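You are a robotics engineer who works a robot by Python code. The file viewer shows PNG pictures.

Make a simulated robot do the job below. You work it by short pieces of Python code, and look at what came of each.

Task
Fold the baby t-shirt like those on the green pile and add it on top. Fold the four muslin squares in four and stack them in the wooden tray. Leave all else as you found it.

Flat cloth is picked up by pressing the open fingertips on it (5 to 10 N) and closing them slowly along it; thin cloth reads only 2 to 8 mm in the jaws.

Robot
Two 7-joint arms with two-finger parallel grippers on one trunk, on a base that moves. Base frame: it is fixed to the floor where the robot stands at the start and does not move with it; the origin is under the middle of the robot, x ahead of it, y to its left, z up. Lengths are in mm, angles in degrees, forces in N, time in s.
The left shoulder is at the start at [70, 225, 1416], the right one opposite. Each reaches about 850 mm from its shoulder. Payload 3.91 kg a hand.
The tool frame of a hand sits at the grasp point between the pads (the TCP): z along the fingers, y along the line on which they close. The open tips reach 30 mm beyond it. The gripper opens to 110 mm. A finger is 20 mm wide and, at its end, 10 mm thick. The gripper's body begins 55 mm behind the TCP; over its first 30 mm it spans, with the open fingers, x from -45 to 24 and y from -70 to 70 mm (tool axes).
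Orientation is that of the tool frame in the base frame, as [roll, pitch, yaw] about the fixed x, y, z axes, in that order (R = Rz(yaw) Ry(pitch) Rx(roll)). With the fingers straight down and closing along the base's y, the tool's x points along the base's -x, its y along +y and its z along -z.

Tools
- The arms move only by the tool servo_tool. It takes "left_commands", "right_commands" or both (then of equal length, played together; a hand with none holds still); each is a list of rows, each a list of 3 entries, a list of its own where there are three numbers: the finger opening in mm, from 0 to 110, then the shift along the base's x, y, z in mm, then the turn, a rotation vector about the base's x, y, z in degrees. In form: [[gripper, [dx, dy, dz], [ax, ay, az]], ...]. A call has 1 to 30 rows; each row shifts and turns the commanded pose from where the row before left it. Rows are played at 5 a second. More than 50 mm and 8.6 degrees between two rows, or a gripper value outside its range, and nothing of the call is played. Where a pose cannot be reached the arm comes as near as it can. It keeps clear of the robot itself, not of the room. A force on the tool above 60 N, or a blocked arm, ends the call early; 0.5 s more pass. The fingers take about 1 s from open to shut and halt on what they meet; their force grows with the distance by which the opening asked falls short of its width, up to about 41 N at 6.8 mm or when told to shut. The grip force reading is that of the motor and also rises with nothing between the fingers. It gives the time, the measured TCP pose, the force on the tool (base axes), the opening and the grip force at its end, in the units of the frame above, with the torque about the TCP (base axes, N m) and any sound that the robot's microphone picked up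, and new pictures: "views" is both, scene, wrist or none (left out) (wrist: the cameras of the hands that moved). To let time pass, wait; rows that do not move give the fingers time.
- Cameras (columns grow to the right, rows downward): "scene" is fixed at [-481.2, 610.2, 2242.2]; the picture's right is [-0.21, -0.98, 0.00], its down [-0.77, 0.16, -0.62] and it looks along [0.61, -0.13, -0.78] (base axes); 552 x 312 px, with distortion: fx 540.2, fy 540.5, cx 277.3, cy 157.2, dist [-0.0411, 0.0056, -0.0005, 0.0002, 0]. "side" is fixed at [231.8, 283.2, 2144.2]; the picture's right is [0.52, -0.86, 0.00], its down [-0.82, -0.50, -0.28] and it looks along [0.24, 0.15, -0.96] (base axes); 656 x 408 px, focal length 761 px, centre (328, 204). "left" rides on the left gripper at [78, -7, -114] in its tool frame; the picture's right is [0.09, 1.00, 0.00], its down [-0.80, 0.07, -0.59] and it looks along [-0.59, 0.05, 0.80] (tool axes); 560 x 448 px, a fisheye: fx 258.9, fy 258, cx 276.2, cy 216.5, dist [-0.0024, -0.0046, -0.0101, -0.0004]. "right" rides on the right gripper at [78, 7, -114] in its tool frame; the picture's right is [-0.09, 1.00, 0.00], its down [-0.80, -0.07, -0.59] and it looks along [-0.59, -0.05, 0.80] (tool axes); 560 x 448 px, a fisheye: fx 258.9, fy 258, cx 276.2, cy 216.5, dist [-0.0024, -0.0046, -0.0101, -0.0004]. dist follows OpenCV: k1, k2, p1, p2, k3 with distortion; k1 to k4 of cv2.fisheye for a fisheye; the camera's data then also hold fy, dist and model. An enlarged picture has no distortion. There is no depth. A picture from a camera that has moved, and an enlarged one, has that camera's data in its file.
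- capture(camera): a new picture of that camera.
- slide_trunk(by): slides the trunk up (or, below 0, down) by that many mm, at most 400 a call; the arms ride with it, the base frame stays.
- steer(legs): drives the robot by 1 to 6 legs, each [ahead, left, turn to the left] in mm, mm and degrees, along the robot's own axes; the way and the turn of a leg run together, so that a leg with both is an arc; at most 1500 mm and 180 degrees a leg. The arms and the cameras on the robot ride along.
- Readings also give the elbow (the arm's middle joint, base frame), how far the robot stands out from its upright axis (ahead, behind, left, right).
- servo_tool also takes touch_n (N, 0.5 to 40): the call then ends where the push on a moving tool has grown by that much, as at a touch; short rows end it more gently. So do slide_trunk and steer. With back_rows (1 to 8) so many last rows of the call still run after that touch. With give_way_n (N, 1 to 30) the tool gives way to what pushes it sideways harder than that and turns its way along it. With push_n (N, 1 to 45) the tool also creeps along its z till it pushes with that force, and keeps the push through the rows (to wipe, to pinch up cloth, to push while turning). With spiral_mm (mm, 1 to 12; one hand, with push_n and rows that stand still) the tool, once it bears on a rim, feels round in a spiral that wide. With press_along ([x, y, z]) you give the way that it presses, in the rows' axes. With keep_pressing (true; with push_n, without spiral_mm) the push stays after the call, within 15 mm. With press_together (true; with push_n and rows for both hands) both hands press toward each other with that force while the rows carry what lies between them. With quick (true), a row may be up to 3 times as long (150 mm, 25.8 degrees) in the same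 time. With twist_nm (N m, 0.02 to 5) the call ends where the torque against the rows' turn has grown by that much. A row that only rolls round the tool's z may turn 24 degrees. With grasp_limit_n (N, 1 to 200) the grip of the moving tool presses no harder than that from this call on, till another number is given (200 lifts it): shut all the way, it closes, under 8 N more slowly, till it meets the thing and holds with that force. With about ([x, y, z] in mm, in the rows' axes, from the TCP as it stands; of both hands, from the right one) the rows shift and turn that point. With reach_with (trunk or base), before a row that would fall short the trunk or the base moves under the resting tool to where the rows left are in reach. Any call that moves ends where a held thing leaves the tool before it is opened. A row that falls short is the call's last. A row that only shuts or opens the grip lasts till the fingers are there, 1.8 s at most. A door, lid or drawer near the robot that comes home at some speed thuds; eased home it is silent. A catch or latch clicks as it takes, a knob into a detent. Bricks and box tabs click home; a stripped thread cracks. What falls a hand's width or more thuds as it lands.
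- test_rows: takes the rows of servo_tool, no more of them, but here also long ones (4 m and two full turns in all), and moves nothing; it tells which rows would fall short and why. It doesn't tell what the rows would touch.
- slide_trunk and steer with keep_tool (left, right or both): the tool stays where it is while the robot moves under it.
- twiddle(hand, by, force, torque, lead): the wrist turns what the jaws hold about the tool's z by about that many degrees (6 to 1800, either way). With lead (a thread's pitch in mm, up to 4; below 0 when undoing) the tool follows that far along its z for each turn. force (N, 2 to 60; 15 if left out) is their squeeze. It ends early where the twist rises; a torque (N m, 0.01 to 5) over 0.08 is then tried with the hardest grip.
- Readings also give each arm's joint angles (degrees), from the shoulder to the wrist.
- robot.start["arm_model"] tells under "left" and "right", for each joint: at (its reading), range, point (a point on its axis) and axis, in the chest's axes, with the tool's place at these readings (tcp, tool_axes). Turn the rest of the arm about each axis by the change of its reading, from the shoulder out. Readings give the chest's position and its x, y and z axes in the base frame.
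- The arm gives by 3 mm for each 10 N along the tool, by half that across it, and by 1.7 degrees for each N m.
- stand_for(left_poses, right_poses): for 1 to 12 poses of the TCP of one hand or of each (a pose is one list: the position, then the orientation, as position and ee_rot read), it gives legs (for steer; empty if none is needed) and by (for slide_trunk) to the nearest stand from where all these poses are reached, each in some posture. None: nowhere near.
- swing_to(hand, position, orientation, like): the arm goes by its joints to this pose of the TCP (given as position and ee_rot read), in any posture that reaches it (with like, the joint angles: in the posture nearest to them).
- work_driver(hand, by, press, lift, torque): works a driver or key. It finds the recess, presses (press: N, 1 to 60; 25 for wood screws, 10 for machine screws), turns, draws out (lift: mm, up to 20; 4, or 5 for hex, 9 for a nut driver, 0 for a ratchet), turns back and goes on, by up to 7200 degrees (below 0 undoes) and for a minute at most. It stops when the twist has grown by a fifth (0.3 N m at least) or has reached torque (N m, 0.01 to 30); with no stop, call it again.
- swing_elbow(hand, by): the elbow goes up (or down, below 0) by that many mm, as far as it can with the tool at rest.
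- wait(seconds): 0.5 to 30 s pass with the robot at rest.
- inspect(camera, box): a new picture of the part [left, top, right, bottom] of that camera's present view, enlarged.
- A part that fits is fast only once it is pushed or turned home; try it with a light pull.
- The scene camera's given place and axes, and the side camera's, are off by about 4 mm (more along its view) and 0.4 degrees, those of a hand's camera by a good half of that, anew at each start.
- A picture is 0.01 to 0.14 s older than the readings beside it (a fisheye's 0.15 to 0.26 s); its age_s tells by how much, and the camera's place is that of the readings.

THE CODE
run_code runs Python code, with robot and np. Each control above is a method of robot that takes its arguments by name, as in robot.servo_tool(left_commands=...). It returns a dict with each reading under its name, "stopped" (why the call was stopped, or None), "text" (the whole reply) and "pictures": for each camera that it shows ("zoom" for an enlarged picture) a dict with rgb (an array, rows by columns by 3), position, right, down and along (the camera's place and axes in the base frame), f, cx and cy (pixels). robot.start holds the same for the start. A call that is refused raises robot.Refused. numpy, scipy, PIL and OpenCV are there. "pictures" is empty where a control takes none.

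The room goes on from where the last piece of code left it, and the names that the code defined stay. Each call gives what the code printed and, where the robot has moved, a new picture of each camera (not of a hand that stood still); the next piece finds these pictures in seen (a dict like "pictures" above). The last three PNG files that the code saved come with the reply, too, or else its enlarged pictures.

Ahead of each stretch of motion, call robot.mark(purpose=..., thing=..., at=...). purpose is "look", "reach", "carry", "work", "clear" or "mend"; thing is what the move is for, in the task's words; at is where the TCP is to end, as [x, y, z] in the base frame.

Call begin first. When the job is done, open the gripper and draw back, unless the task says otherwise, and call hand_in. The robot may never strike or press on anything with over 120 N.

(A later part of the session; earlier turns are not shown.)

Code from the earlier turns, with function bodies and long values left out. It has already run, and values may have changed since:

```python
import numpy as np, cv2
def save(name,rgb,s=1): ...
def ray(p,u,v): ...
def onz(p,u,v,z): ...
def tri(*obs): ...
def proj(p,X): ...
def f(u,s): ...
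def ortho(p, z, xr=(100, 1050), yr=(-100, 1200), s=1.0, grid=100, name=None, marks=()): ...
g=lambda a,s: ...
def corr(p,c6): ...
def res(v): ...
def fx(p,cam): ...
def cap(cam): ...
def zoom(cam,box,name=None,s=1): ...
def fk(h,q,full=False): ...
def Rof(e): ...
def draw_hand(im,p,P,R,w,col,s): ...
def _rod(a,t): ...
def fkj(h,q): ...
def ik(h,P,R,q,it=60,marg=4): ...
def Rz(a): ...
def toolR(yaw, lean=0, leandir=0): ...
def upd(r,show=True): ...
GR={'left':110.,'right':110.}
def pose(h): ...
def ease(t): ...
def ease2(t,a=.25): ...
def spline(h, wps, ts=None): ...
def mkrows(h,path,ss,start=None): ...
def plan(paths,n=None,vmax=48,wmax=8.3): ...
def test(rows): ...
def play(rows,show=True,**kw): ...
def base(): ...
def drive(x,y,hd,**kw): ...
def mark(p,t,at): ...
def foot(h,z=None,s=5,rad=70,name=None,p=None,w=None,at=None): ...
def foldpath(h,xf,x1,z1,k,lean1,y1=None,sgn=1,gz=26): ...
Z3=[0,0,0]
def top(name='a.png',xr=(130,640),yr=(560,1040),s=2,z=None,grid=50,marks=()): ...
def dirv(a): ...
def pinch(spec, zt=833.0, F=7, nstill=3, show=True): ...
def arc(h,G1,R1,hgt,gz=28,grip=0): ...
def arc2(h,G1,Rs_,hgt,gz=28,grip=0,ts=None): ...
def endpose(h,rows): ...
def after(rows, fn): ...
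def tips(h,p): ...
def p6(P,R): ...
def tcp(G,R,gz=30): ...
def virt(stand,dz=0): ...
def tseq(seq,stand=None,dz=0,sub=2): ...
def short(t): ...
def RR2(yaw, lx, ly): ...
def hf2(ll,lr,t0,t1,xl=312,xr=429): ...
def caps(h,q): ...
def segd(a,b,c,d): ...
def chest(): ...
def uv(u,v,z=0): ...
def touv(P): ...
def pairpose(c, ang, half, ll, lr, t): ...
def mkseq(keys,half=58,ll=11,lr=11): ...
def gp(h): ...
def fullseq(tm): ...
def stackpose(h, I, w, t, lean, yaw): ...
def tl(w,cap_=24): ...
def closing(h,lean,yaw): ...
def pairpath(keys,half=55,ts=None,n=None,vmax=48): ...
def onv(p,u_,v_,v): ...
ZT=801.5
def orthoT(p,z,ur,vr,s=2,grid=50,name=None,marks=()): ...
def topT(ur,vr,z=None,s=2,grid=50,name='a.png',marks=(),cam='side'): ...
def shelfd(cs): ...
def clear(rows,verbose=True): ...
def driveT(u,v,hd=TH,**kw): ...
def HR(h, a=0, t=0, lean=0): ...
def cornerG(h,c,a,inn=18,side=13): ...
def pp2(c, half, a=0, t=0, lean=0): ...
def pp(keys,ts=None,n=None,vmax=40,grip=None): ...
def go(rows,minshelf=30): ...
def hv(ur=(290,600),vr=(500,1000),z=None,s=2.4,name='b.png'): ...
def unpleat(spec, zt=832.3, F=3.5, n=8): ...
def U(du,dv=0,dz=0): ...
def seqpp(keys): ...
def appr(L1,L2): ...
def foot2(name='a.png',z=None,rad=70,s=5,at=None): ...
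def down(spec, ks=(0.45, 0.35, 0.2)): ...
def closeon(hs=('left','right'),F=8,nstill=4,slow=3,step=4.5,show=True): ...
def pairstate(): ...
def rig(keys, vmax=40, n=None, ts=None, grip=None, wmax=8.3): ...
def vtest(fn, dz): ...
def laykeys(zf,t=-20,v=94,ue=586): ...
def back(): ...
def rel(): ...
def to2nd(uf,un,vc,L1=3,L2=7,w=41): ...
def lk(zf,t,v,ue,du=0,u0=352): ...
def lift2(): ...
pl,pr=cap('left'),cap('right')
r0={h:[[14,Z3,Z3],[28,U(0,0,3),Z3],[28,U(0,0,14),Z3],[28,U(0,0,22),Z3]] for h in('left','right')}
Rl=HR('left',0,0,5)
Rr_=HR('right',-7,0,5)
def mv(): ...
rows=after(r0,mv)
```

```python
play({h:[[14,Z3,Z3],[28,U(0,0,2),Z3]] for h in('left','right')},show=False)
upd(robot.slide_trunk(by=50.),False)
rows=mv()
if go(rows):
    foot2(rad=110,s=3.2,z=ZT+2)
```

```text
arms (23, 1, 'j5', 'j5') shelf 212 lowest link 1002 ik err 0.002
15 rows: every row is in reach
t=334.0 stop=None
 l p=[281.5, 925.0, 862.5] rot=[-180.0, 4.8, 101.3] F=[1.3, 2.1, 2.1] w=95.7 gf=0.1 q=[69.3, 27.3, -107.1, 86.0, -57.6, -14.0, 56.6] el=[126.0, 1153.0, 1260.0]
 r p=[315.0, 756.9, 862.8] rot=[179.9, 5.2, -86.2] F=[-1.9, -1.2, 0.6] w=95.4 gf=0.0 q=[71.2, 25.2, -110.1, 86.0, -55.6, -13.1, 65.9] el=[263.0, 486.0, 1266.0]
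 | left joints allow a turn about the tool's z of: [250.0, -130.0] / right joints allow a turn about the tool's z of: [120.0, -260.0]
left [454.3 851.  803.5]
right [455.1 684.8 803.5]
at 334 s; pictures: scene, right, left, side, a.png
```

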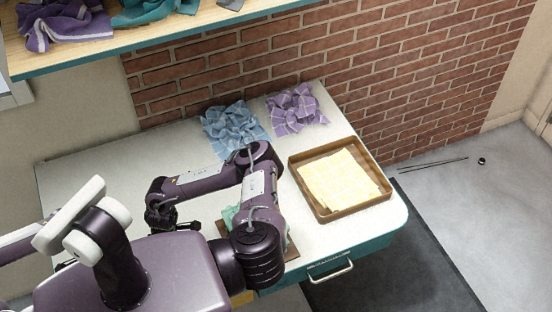

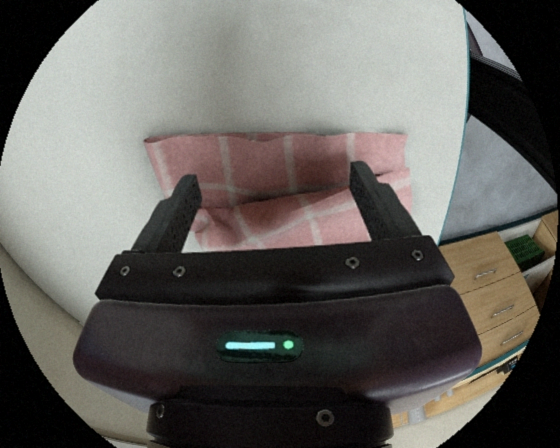

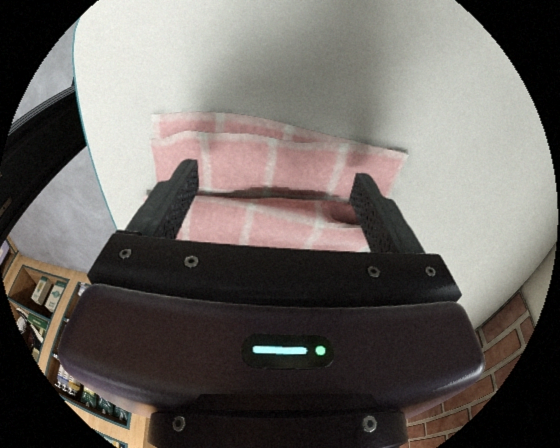

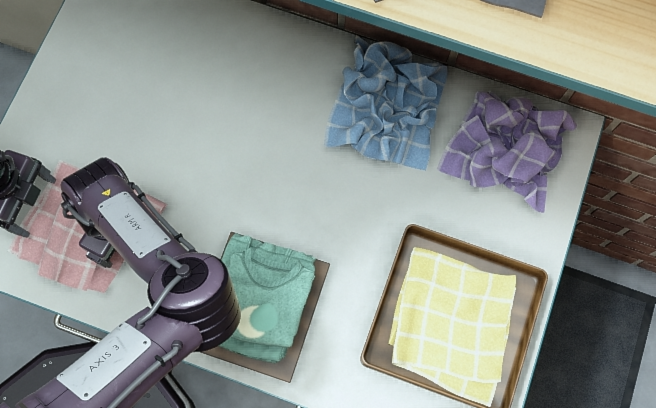

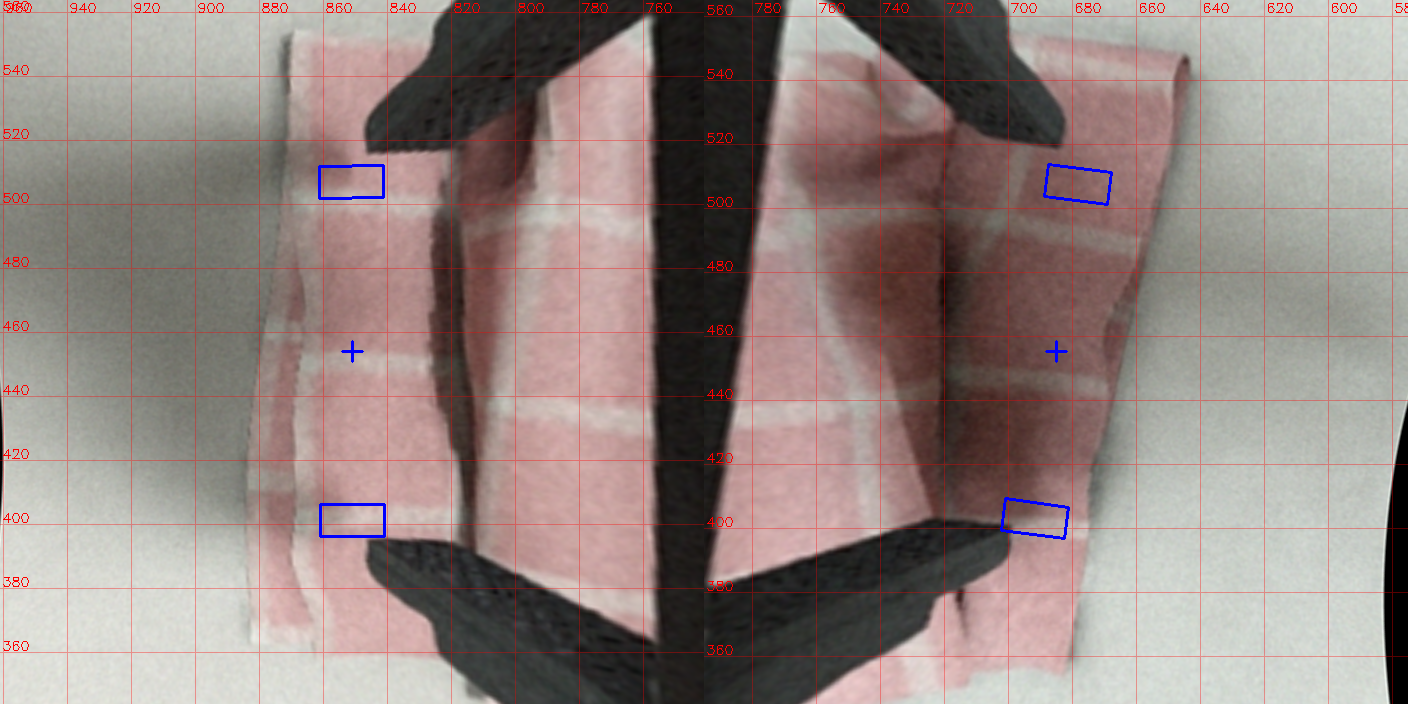

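```python
play(down({'left':(454,848,803.2,96),'right':(455,686,803.2,96)},ks=(.4,.35,.25)),show=False)
ws=np.diff(np.r_[0,ease2(np.arange(1,11)/10)])
rows={'left':[[96.,Z3,Z3]]*3+[[96.,U(0,96*w),Z3] for w in ws],'right':[[96.,Z3,Z3]]*3+[[96.,U(0,-93*w),[0.,0.,float(10*w)]] for w in ws]}
mark('mend','pink muslin square',uv(455,593,833))
play(rows,push_n=7)
pl,pr=cap('left'),cap('right')
save('a.png',np.hstack([pl['rgb'],pr['rgb']]),1.4)
p,im=topT((300,600),(540,1000),ZT+3,3,20,'b.png')
hv((300,600),(540,1000),s=2.5,name='c.png')
```

```text
t=338.0 stop=None
 l p=[264.3, 1014.4, 832.3] rot=[-180.0, 5.1, 101.2] F=[2.7, -2.5, 6.7] w=95.7 gf=0.0 q=[66.8, 38.5, -109.2, 85.0, -50.8, -11.6, 44.1] el=[85.0, 1198.0, 1260.0]
 r p=[332.8, 670.6, 832.5] rot=[-180.0, 5.5, -76.2] F=[-1.6, 2.4, 9.6] w=95.4 gf=0.0 q=[70.4, 35.3, -114.8, 84.6, -48.3, -8.9, 45.1] el=[248.0, 434.0, 1270.0]
 | left joints allow a turn about the tool's z of: [230.0, -300.0] / right joints allow a turn about the tool's z of: [300.0, -230.0]
at 338 s; pictures: scene, right, left, side, a.png, b.png, c.png
```

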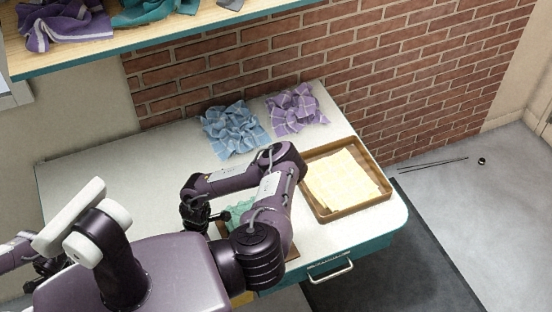

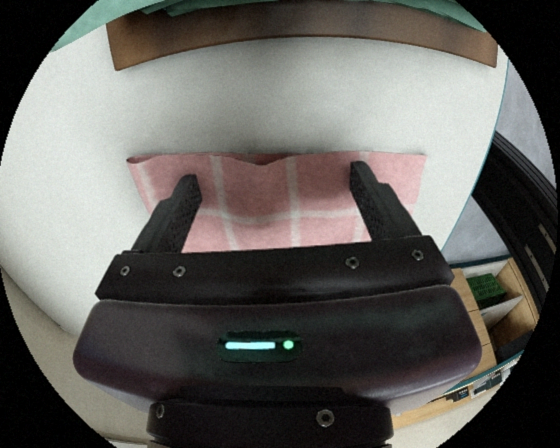

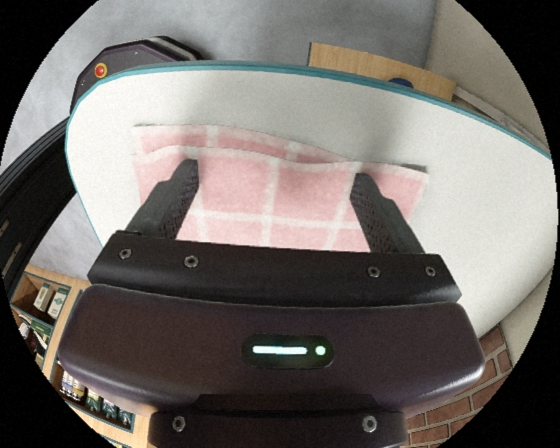

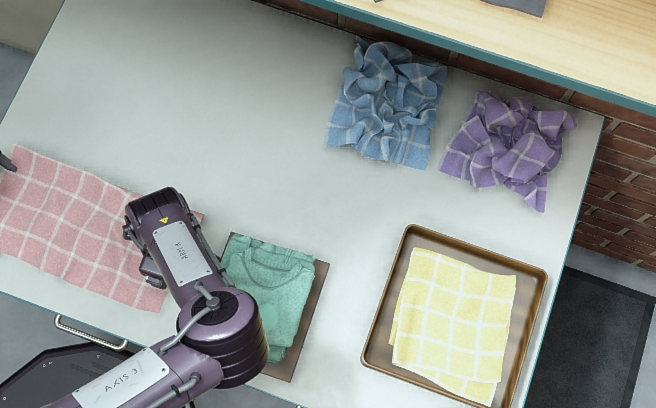

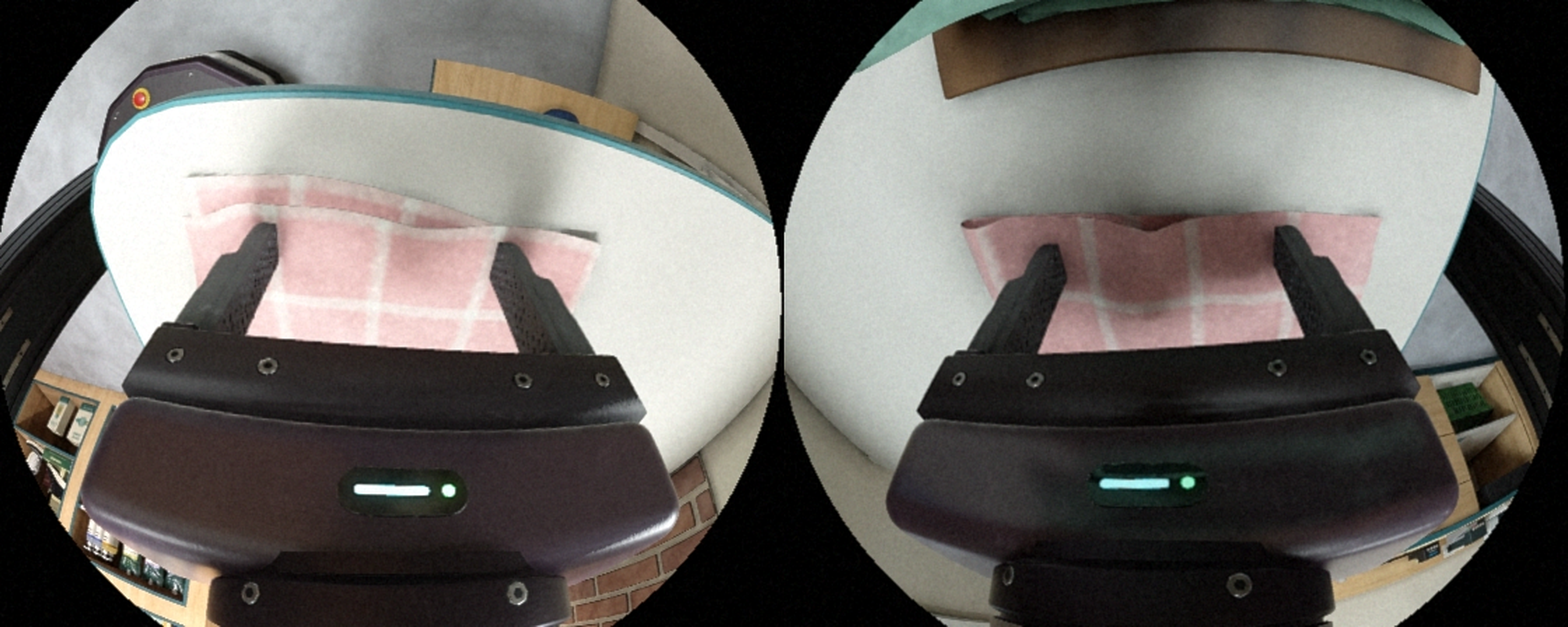

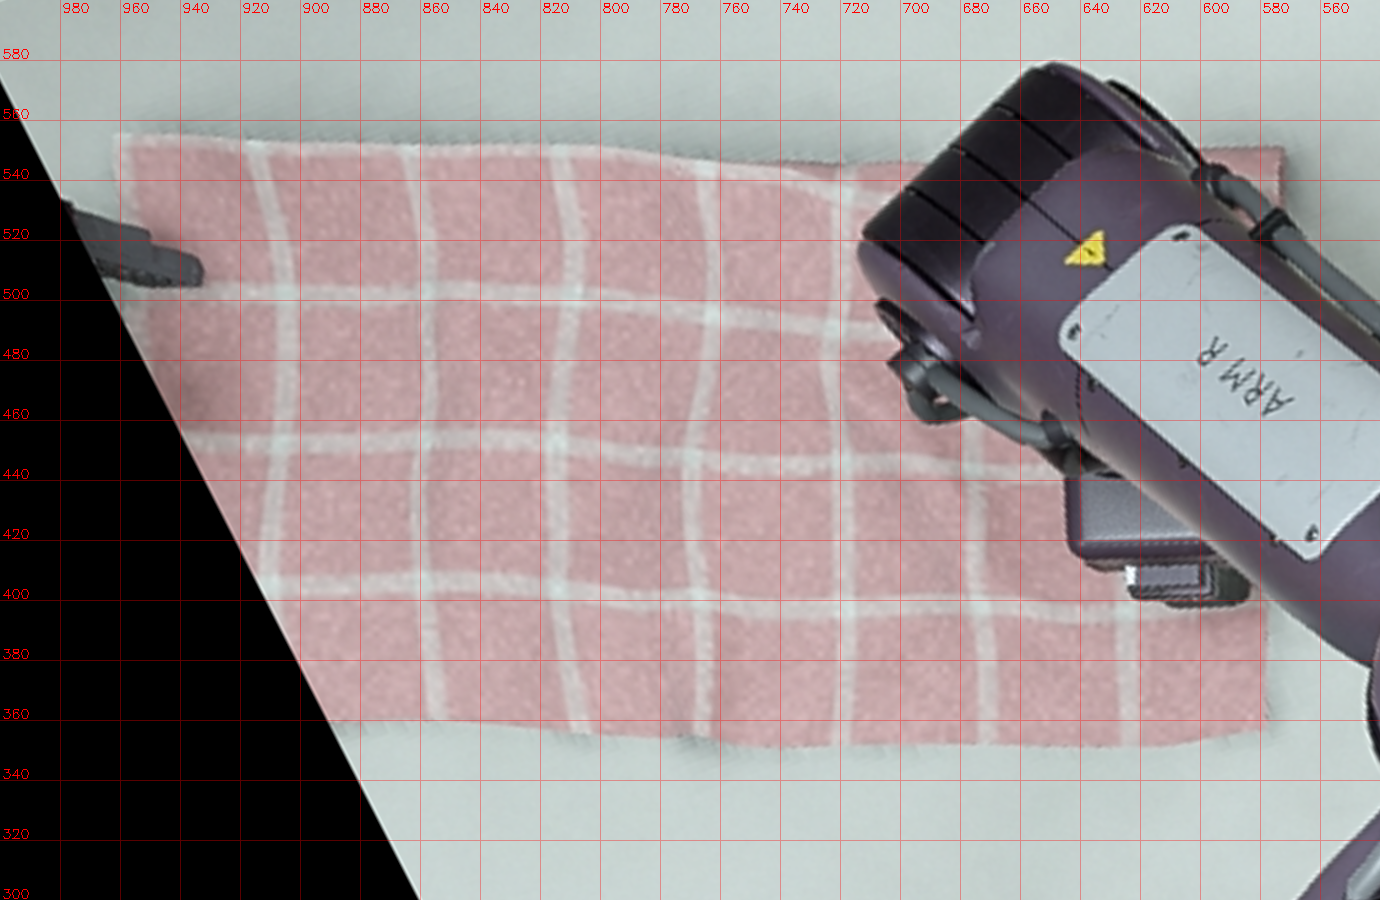

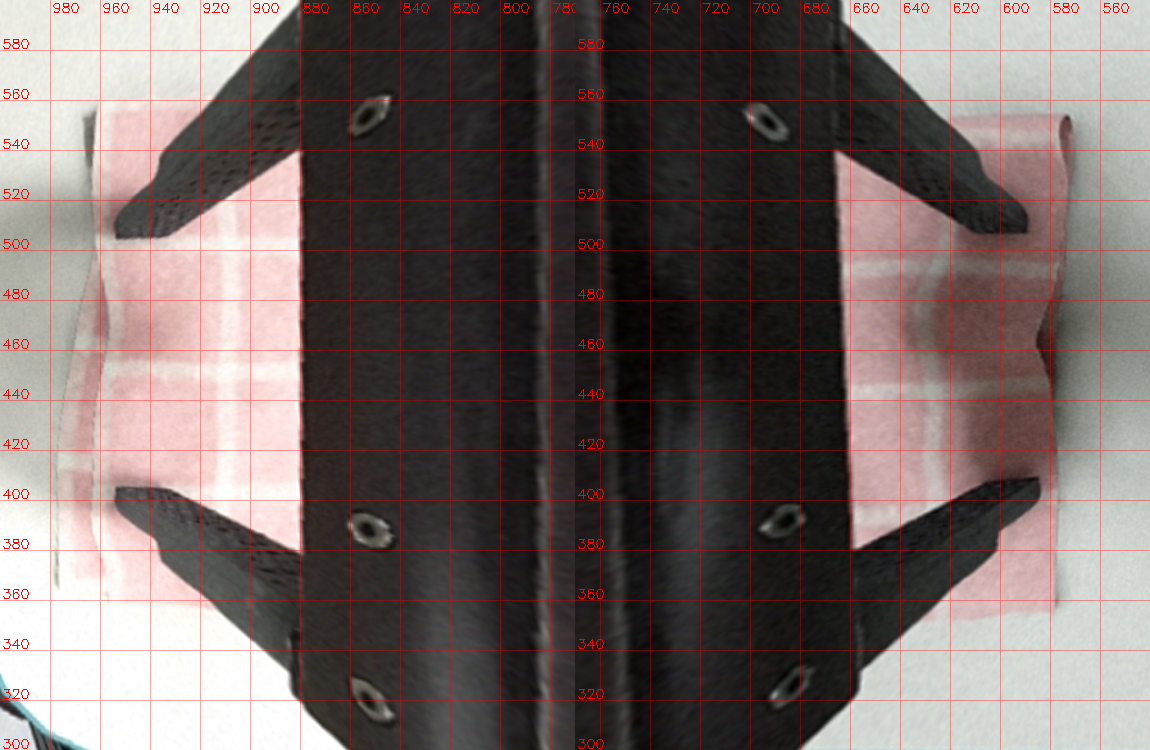

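```python
def to2nd(uf,un,vf,vn,L1=5,L2=10,w=84,zt=826):
    Rl=HR('left',-90,0,L1);Rr_=HR('right',-90,0,L2)
    Rl1=HR('left',-35,0,4);Rr1=HR('right',-42,0,7)
    return plan({'left':spline('left',[(tcp(uv(uf-8,vf+110,858),Rl1),Rl1,w),(tcp(uv(uf,vf,zt),Rl),Rl,w)],[.42,1]),'right':spline('right',[(tcp(uv(un+25,vn-125,858),Rr1),Rr1,w),(tcp(uv(un,vn,zt),Rr_),Rr_,w)],[.48,1])},vmax=36)
r0={h:[[96.,U(0,0,8),Z3]] for h in('left','right')}
rows=after(r0,lambda:to2nd(527,386,765,767))
allr=after(rows,lambda:down({'left':(527,765,803,84),'right':(386,767,804,84)}))
clear(allr);ok=test(allr)
if ok:
    mark('reach','pink muslin square',uv(386,767,834));play(rows)
    foot2(rad=70,s=5,z=ZT+2)
    pl,pr=cap('left'),cap('right')
    save('b.png',np.vstack([orthoT(pl,ZT+2,(440,580),(550,1000),3,20),orthoT(pr,ZT+2,(320,460),(550,1000),3,20)]))
    zoom('right',[170,70,380,200],'c.png',1.8)
```

```text
arms (19, 17, 'j5', 'j5') shelf 221 lowest link 971 ik err 0.002
20 rows: every row is in reach
t=341.8 stop=None
 l p=[372.2, 853.7, 852.7] rot=[-179.7, 4.7, 11.1] F=[0.9, 0.8, 1.7] w=83.8 gf=0.1 q=[74.8, -6.7, -124.8, 45.7, -57.9, 14.2, -30.1] el=[185.0, 990.0, 1274.0]
 r p=[225.2, 822.6, 850.9] rot=[-179.9, 9.6, -168.7] F=[-0.6, -1.5, 0.2] w=85.4 gf=0.1 q=[53.6, 15.2, -96.9, 89.6, -67.4, -44.1, 157.8] el=[227.0, 531.0, 1186.0]
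 | left joints allow a turn about the tool's z of: [160.0, -290.0] / right joints allow a turn about the tool's z of: [190.0, -360.0]
left [527.1 766.2 803.5]
right [384.4 763.8 803.5]
at 342 s; pictures: scene, right, left, side, a.png, b.png, c.png
```

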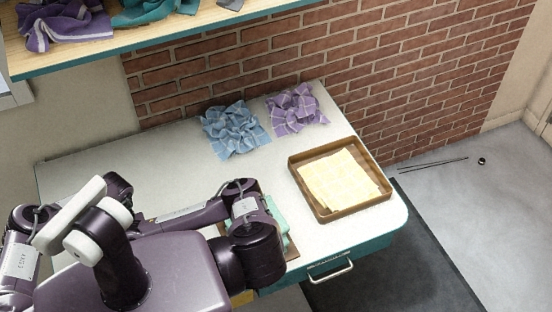

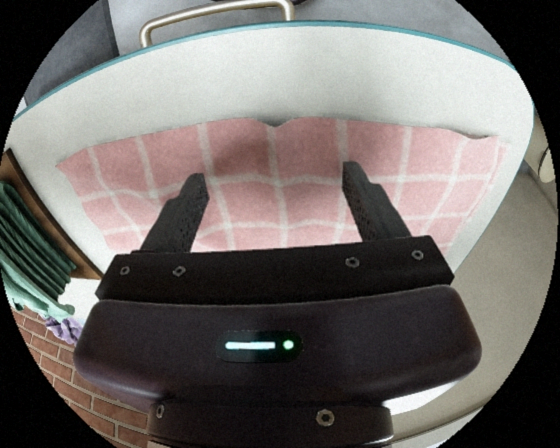

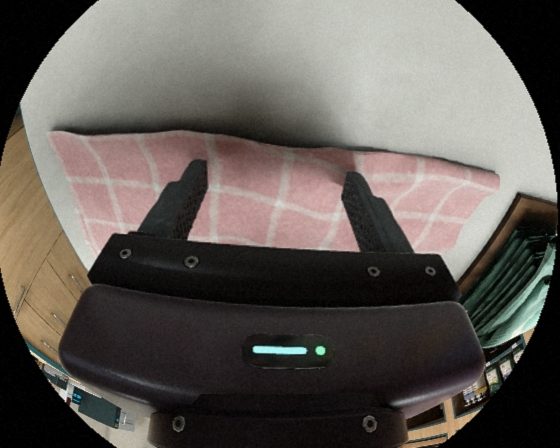

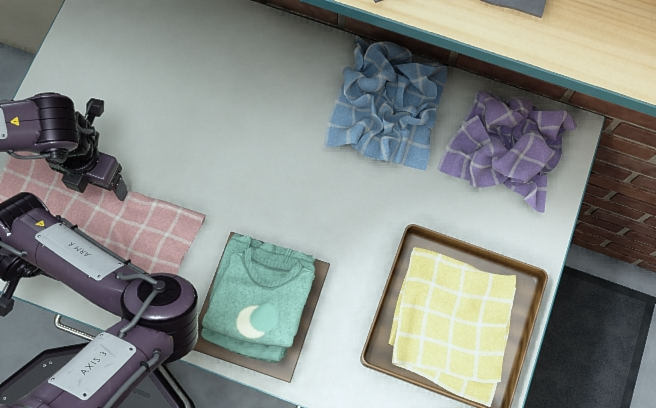

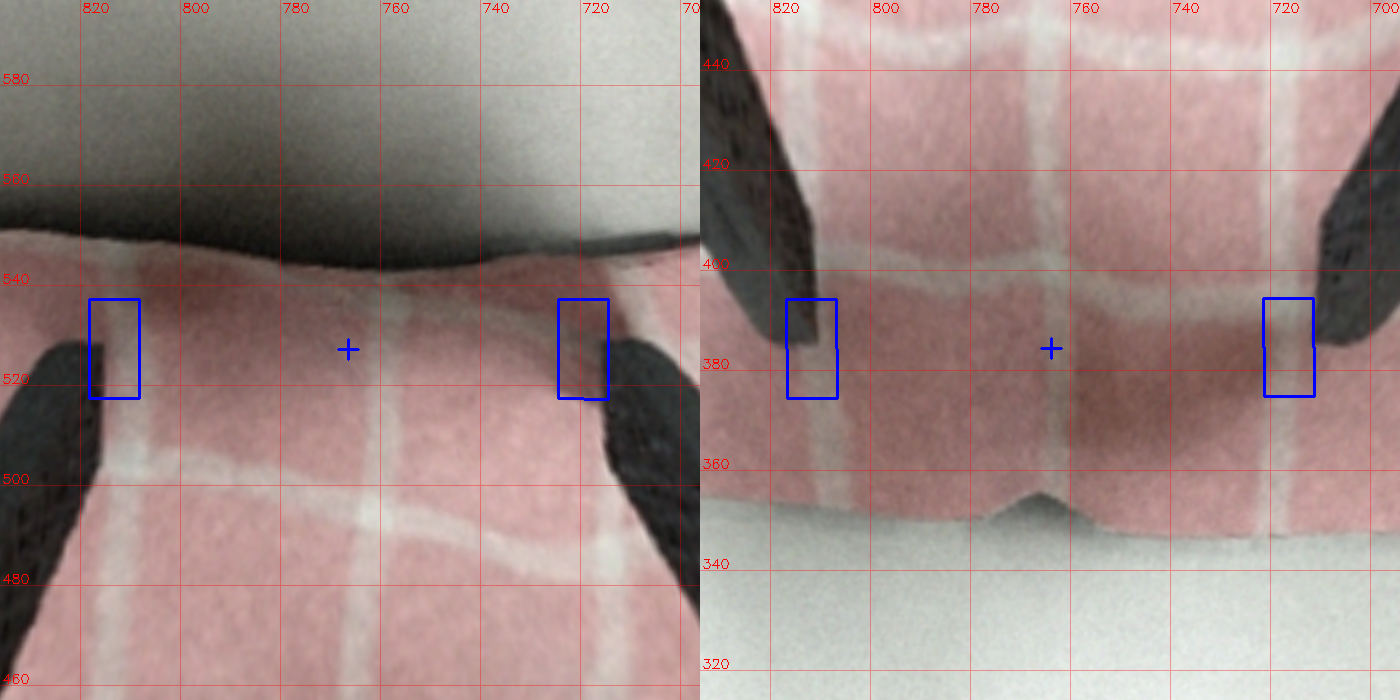

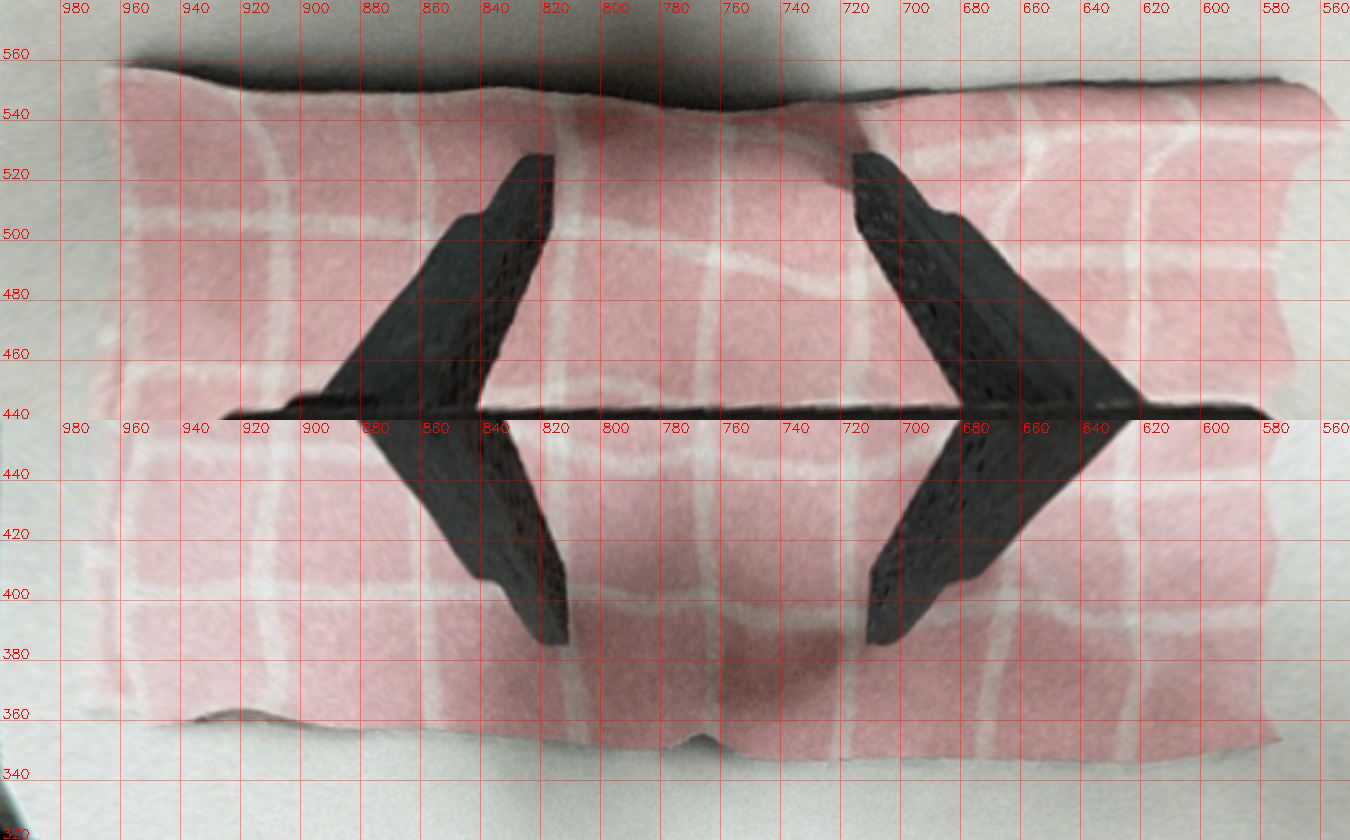

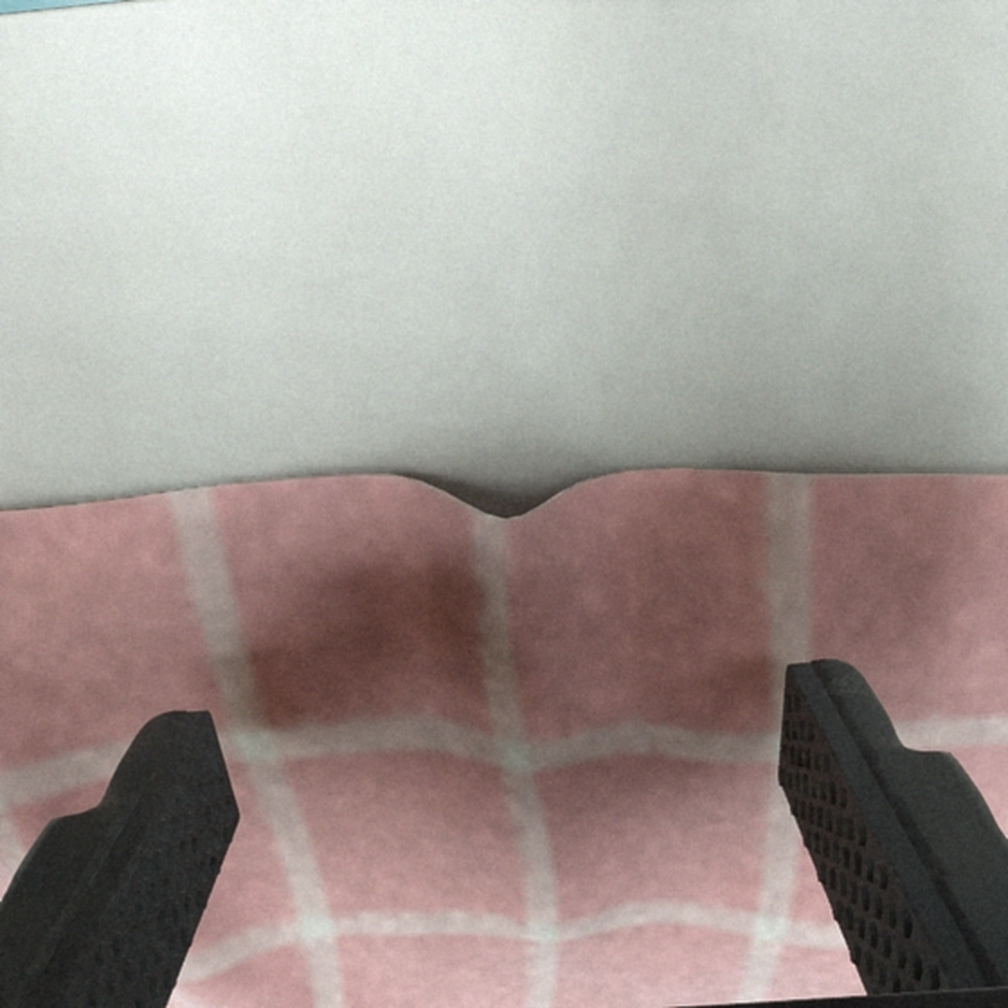

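```python
rows=down({'left':(529,763,803,GR['left']),'right':(391,765,804,GR['right'])},ks=(.4,.35,.25));clear(rows)
if test(rows):
    play(rows,show=False)
    mark('work','pink muslin square',pose('right')[0])
    closeon(F=9,nstill=3,slow=2,step=6)
    pl,pr=cap('left'),cap('right')
    save('a.png',np.vstack([orthoT(pl,ZT+2,(440,580),(550,1000),3,20),orthoT(pr,ZT+2,(320,460),(550,1000),3,20)]))
    save('b.png',np.hstack([zoom('left',[200,80,360,240])['rgb'],zoom('right',[190,80,350,240])['rgb']]),1.2)
```

```text
arms (17, 3, 'j5', 'j5') shelf 257 lowest link 972 ik err 0.001
3 rows: every row is in reach
t=353.4 stop=None
 l p=[374.2, 851.3, 831.8] rot=[-180.0, 4.3, 11.2] F=[1.3, 0.3, 9.0] w=2.9 gf=41.0 q=[70.0, -9.4, -123.7, 37.2, -58.1, 13.4, -34.6] el=[177.0, 974.0, 1252.0]
 r p=[233.0, 826.0, 832.8] rot=[179.9, 9.7, -168.7] F=[-1.8, -0.3, 8.4] w=2.6 gf=41.1 q=[52.5, 14.3, -97.5, 85.2, -63.0, -43.4, 152.8] el=[223.0, 535.0, 1180.0]
 | left joints allow a turn about the tool's z of: [150.0, -300.0] / right joints allow a turn about the tool's z of: [180.0, -360.0]
at 353 s; pictures: scene, right, left, side, a.png, b.png
```

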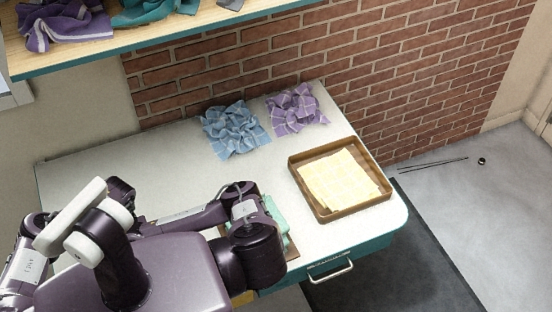

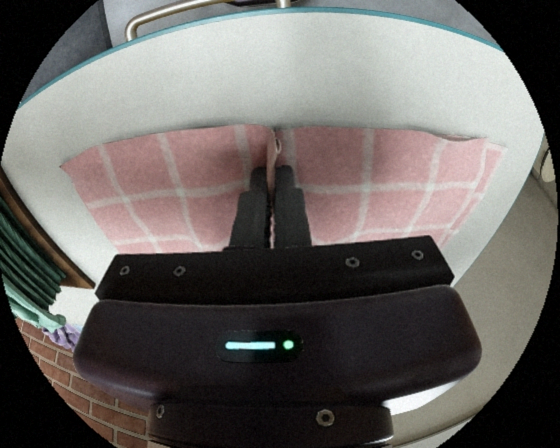

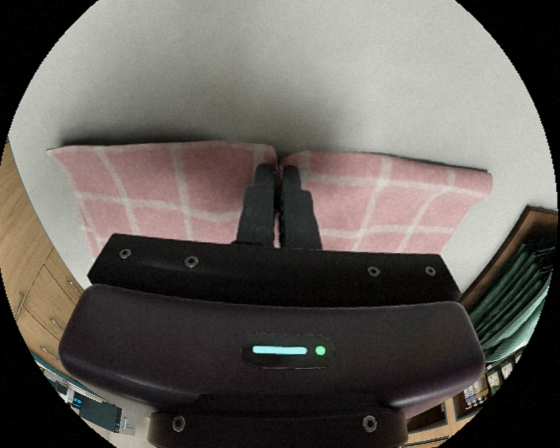

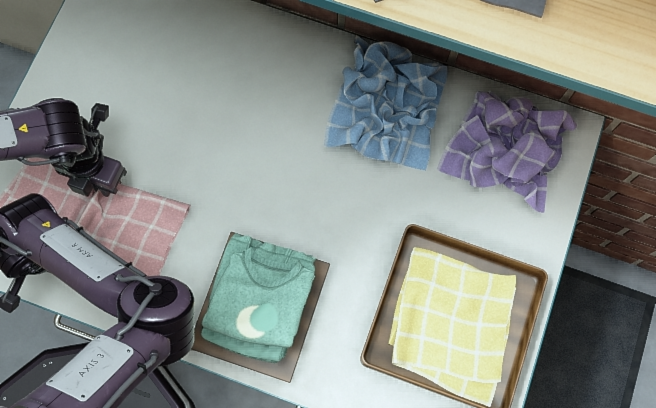

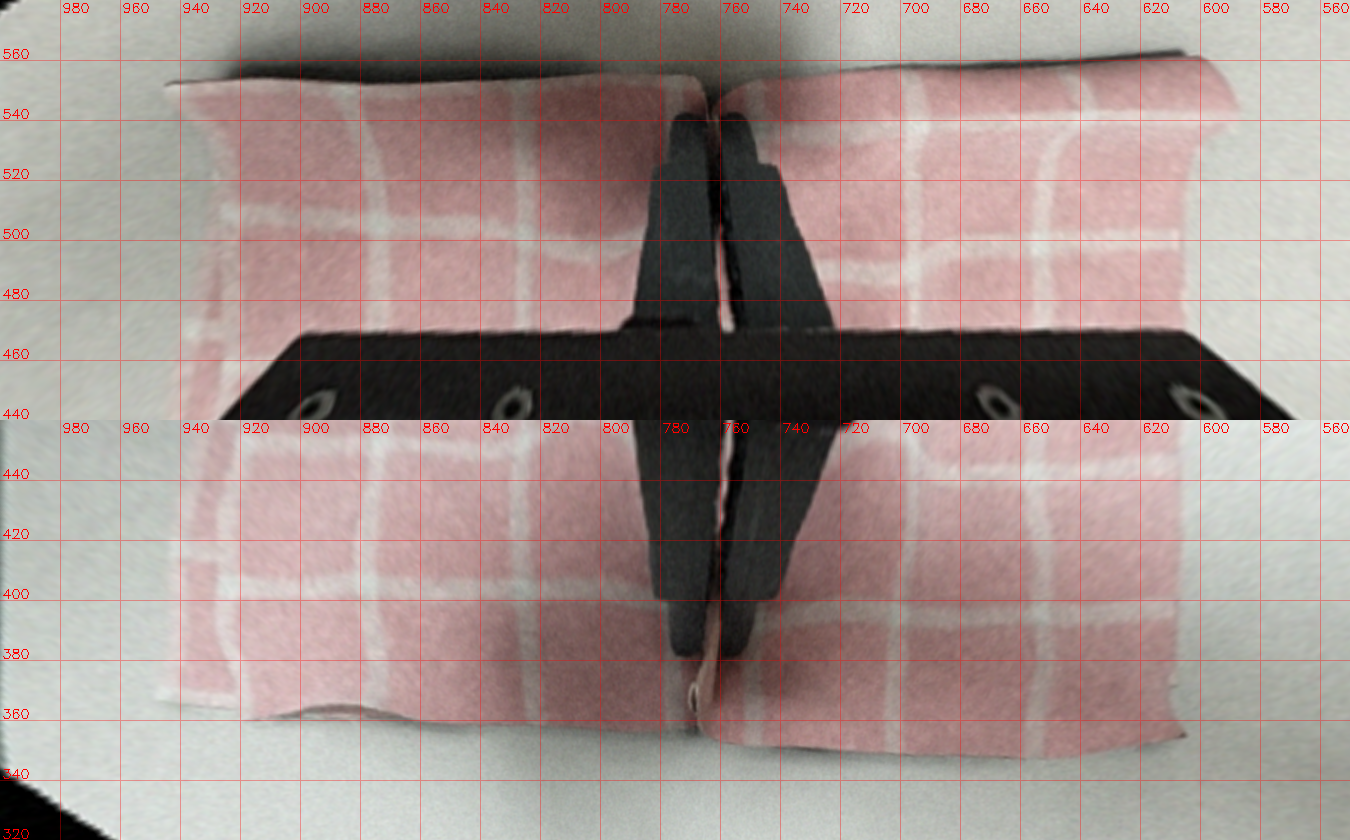

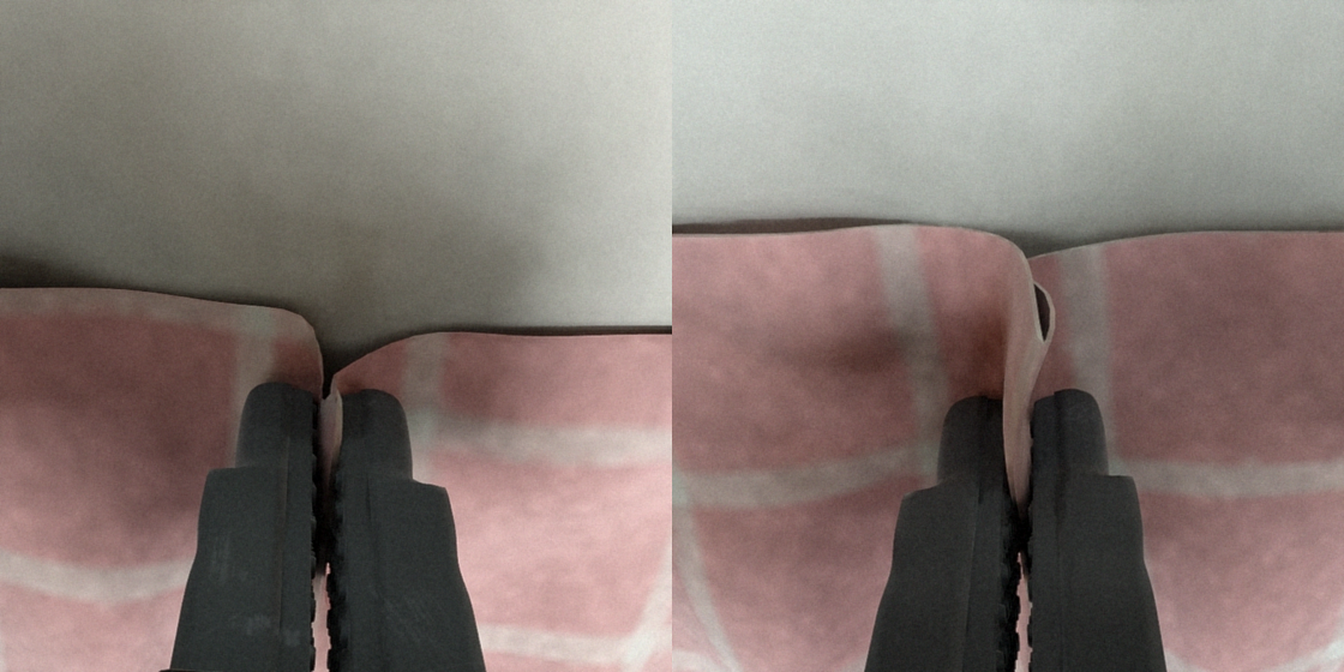

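```python
mark('carry','pink muslin square',uv(335,690,1122))
upd(robot.slide_trunk(by=68.))
save('a.png',np.hstack([zoom('left',[130,60,430,300])['rgb'],zoom('right',[120,60,420,300])['rgb']]),1.4)
def lift2():
    c0,a0,hf,_=pairstate();b=touv(np.r_[base()[:2],0])
    return rig([((c0[0]-6,c0[1],965),a0+5),((400,c0[1],1055),-45),((b[0]+315,b[1],1085),0)],vmax=38)
rows=lift2();clear(rows);test(rows)
```

```text
t=354.8 stop=None
 l p=[373.8, 850.9, 896.0] rot=[-179.9, 4.7, 11.1] F=[0.7, 0.0, -0.2] w=2.9 gf=41.3 q=[69.4, -9.9, -124.0, 36.1, -58.0, 13.8, -35.0] el=[176.0, 971.0, 1317.0]
 r p=[233.0, 824.2, 896.3] rot=[-180.0, 9.7, -168.7] F=[-0.8, 0.8, -1.0] w=2.6 gf=41.5 q=[52.2, 14.4, -98.0, 84.9, -62.1, -43.5, 152.3] el=[222.0, 534.0, 1247.0]
arms (20, 4, 'j5', 'j5') shelf 122 lowest link 1038 ik err 0.002
21 rows: every row is in reach
at 355 s; pictures: scene, right, left, side, a.png
```

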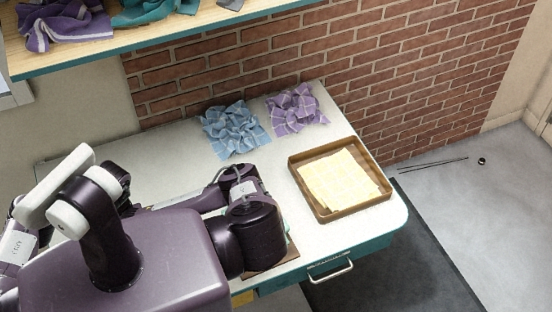

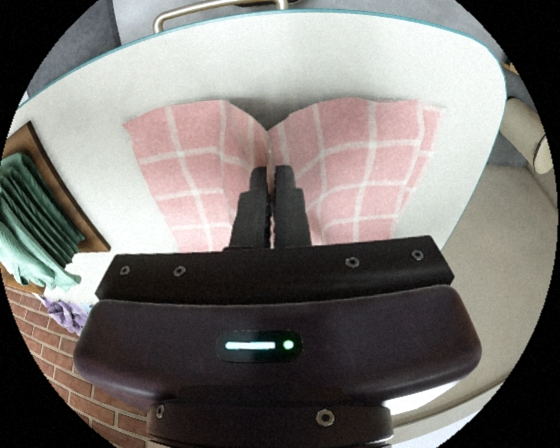

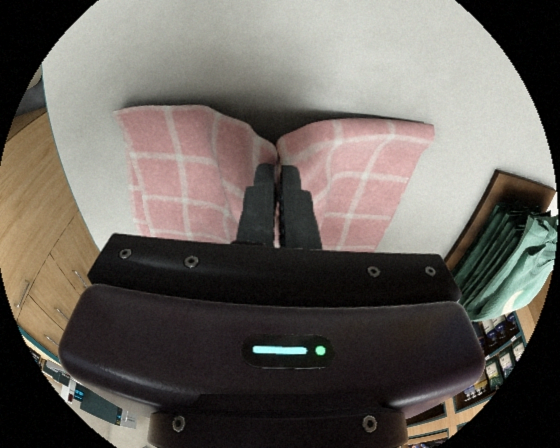

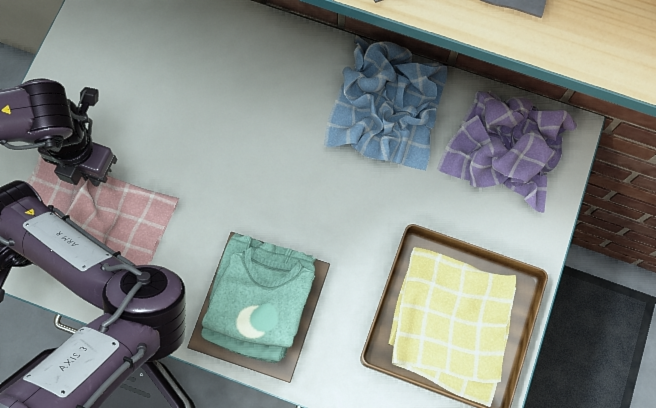

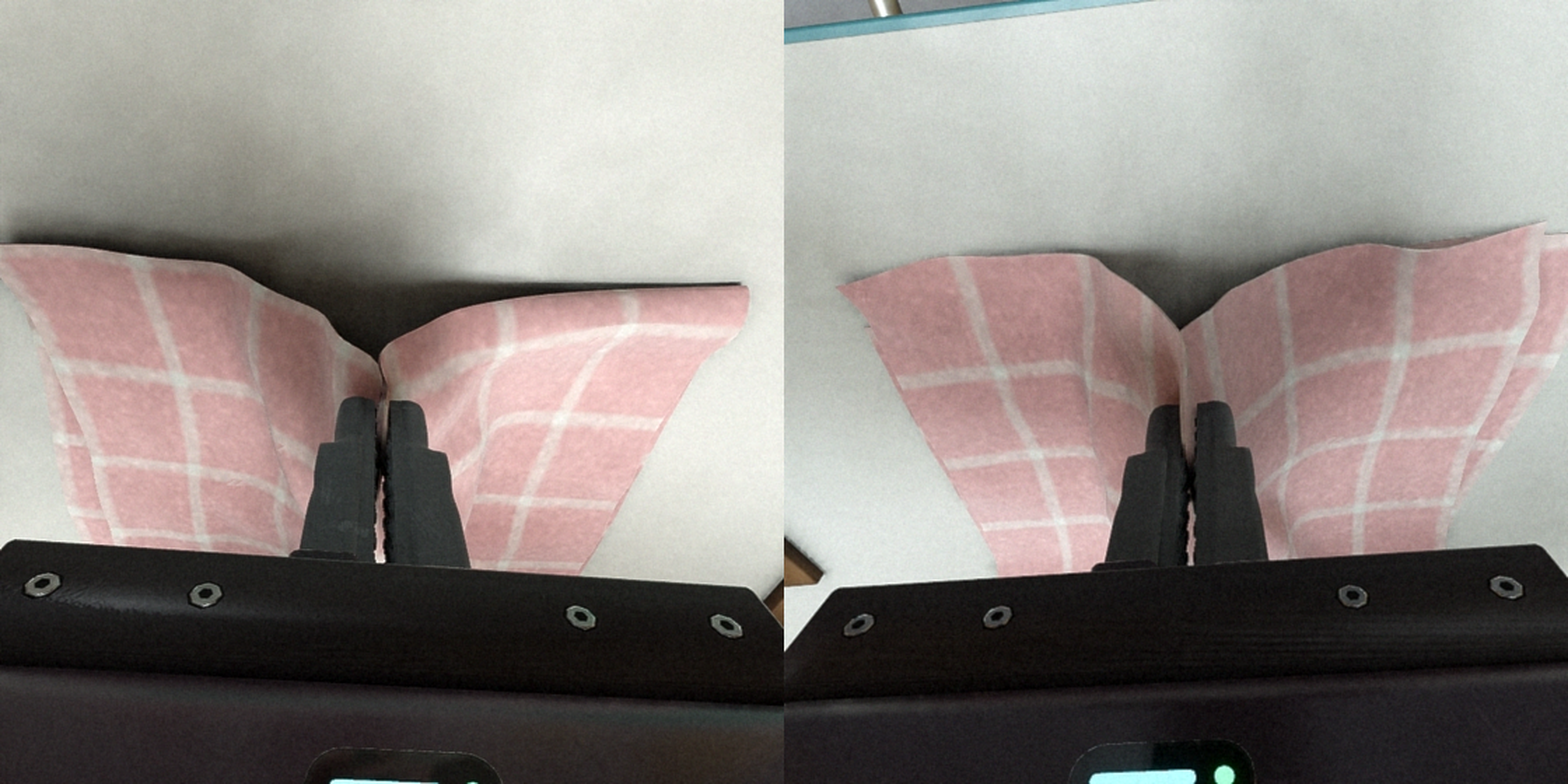

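```python
play(rows)
save('a.png',np.hstack([zoom('left',[190,50,370,230])['rgb'],zoom('right',[180,30,360,210])['rgb']]),1.3)
print(pairstate(),base())
```

```text
t=360.3 stop=None
 l p=[168.8, 884.3, 1114.8] rot=[-179.8, 4.5, 101.3] F=[0.4, -0.6, 1.0] w=2.9 gf=40.6 q=[94.3, 32.7, -106.3, 129.1, -72.3, -6.4, 95.0] el=[128.0, 1180.0, 1447.0]
 r p=[194.9, 743.9, 1115.1] rot=[179.9, 9.7, -78.4] F=[-0.3, -0.3, 0.9] w=2.6 gf=40.8 q=[94.0, 37.3, -107.0, 130.9, -67.1, -7.4, 90.5] el=[261.0, 429.0, 1444.0]
 | left joints allow a turn about the tool's z of: [280.0, -80.0] / right joints allow a turn about the tool's z of: [80.0, -270.0]
(array([ 335.1,  765.2, 1085.2]), np.float64(-0.5924020157763332), np.float64(67.69955153277911), np.float64(-0.599999999999909)) [-128.   754.2   10.9]
at 360 s; pictures: scene, right, left, side, a.png
```

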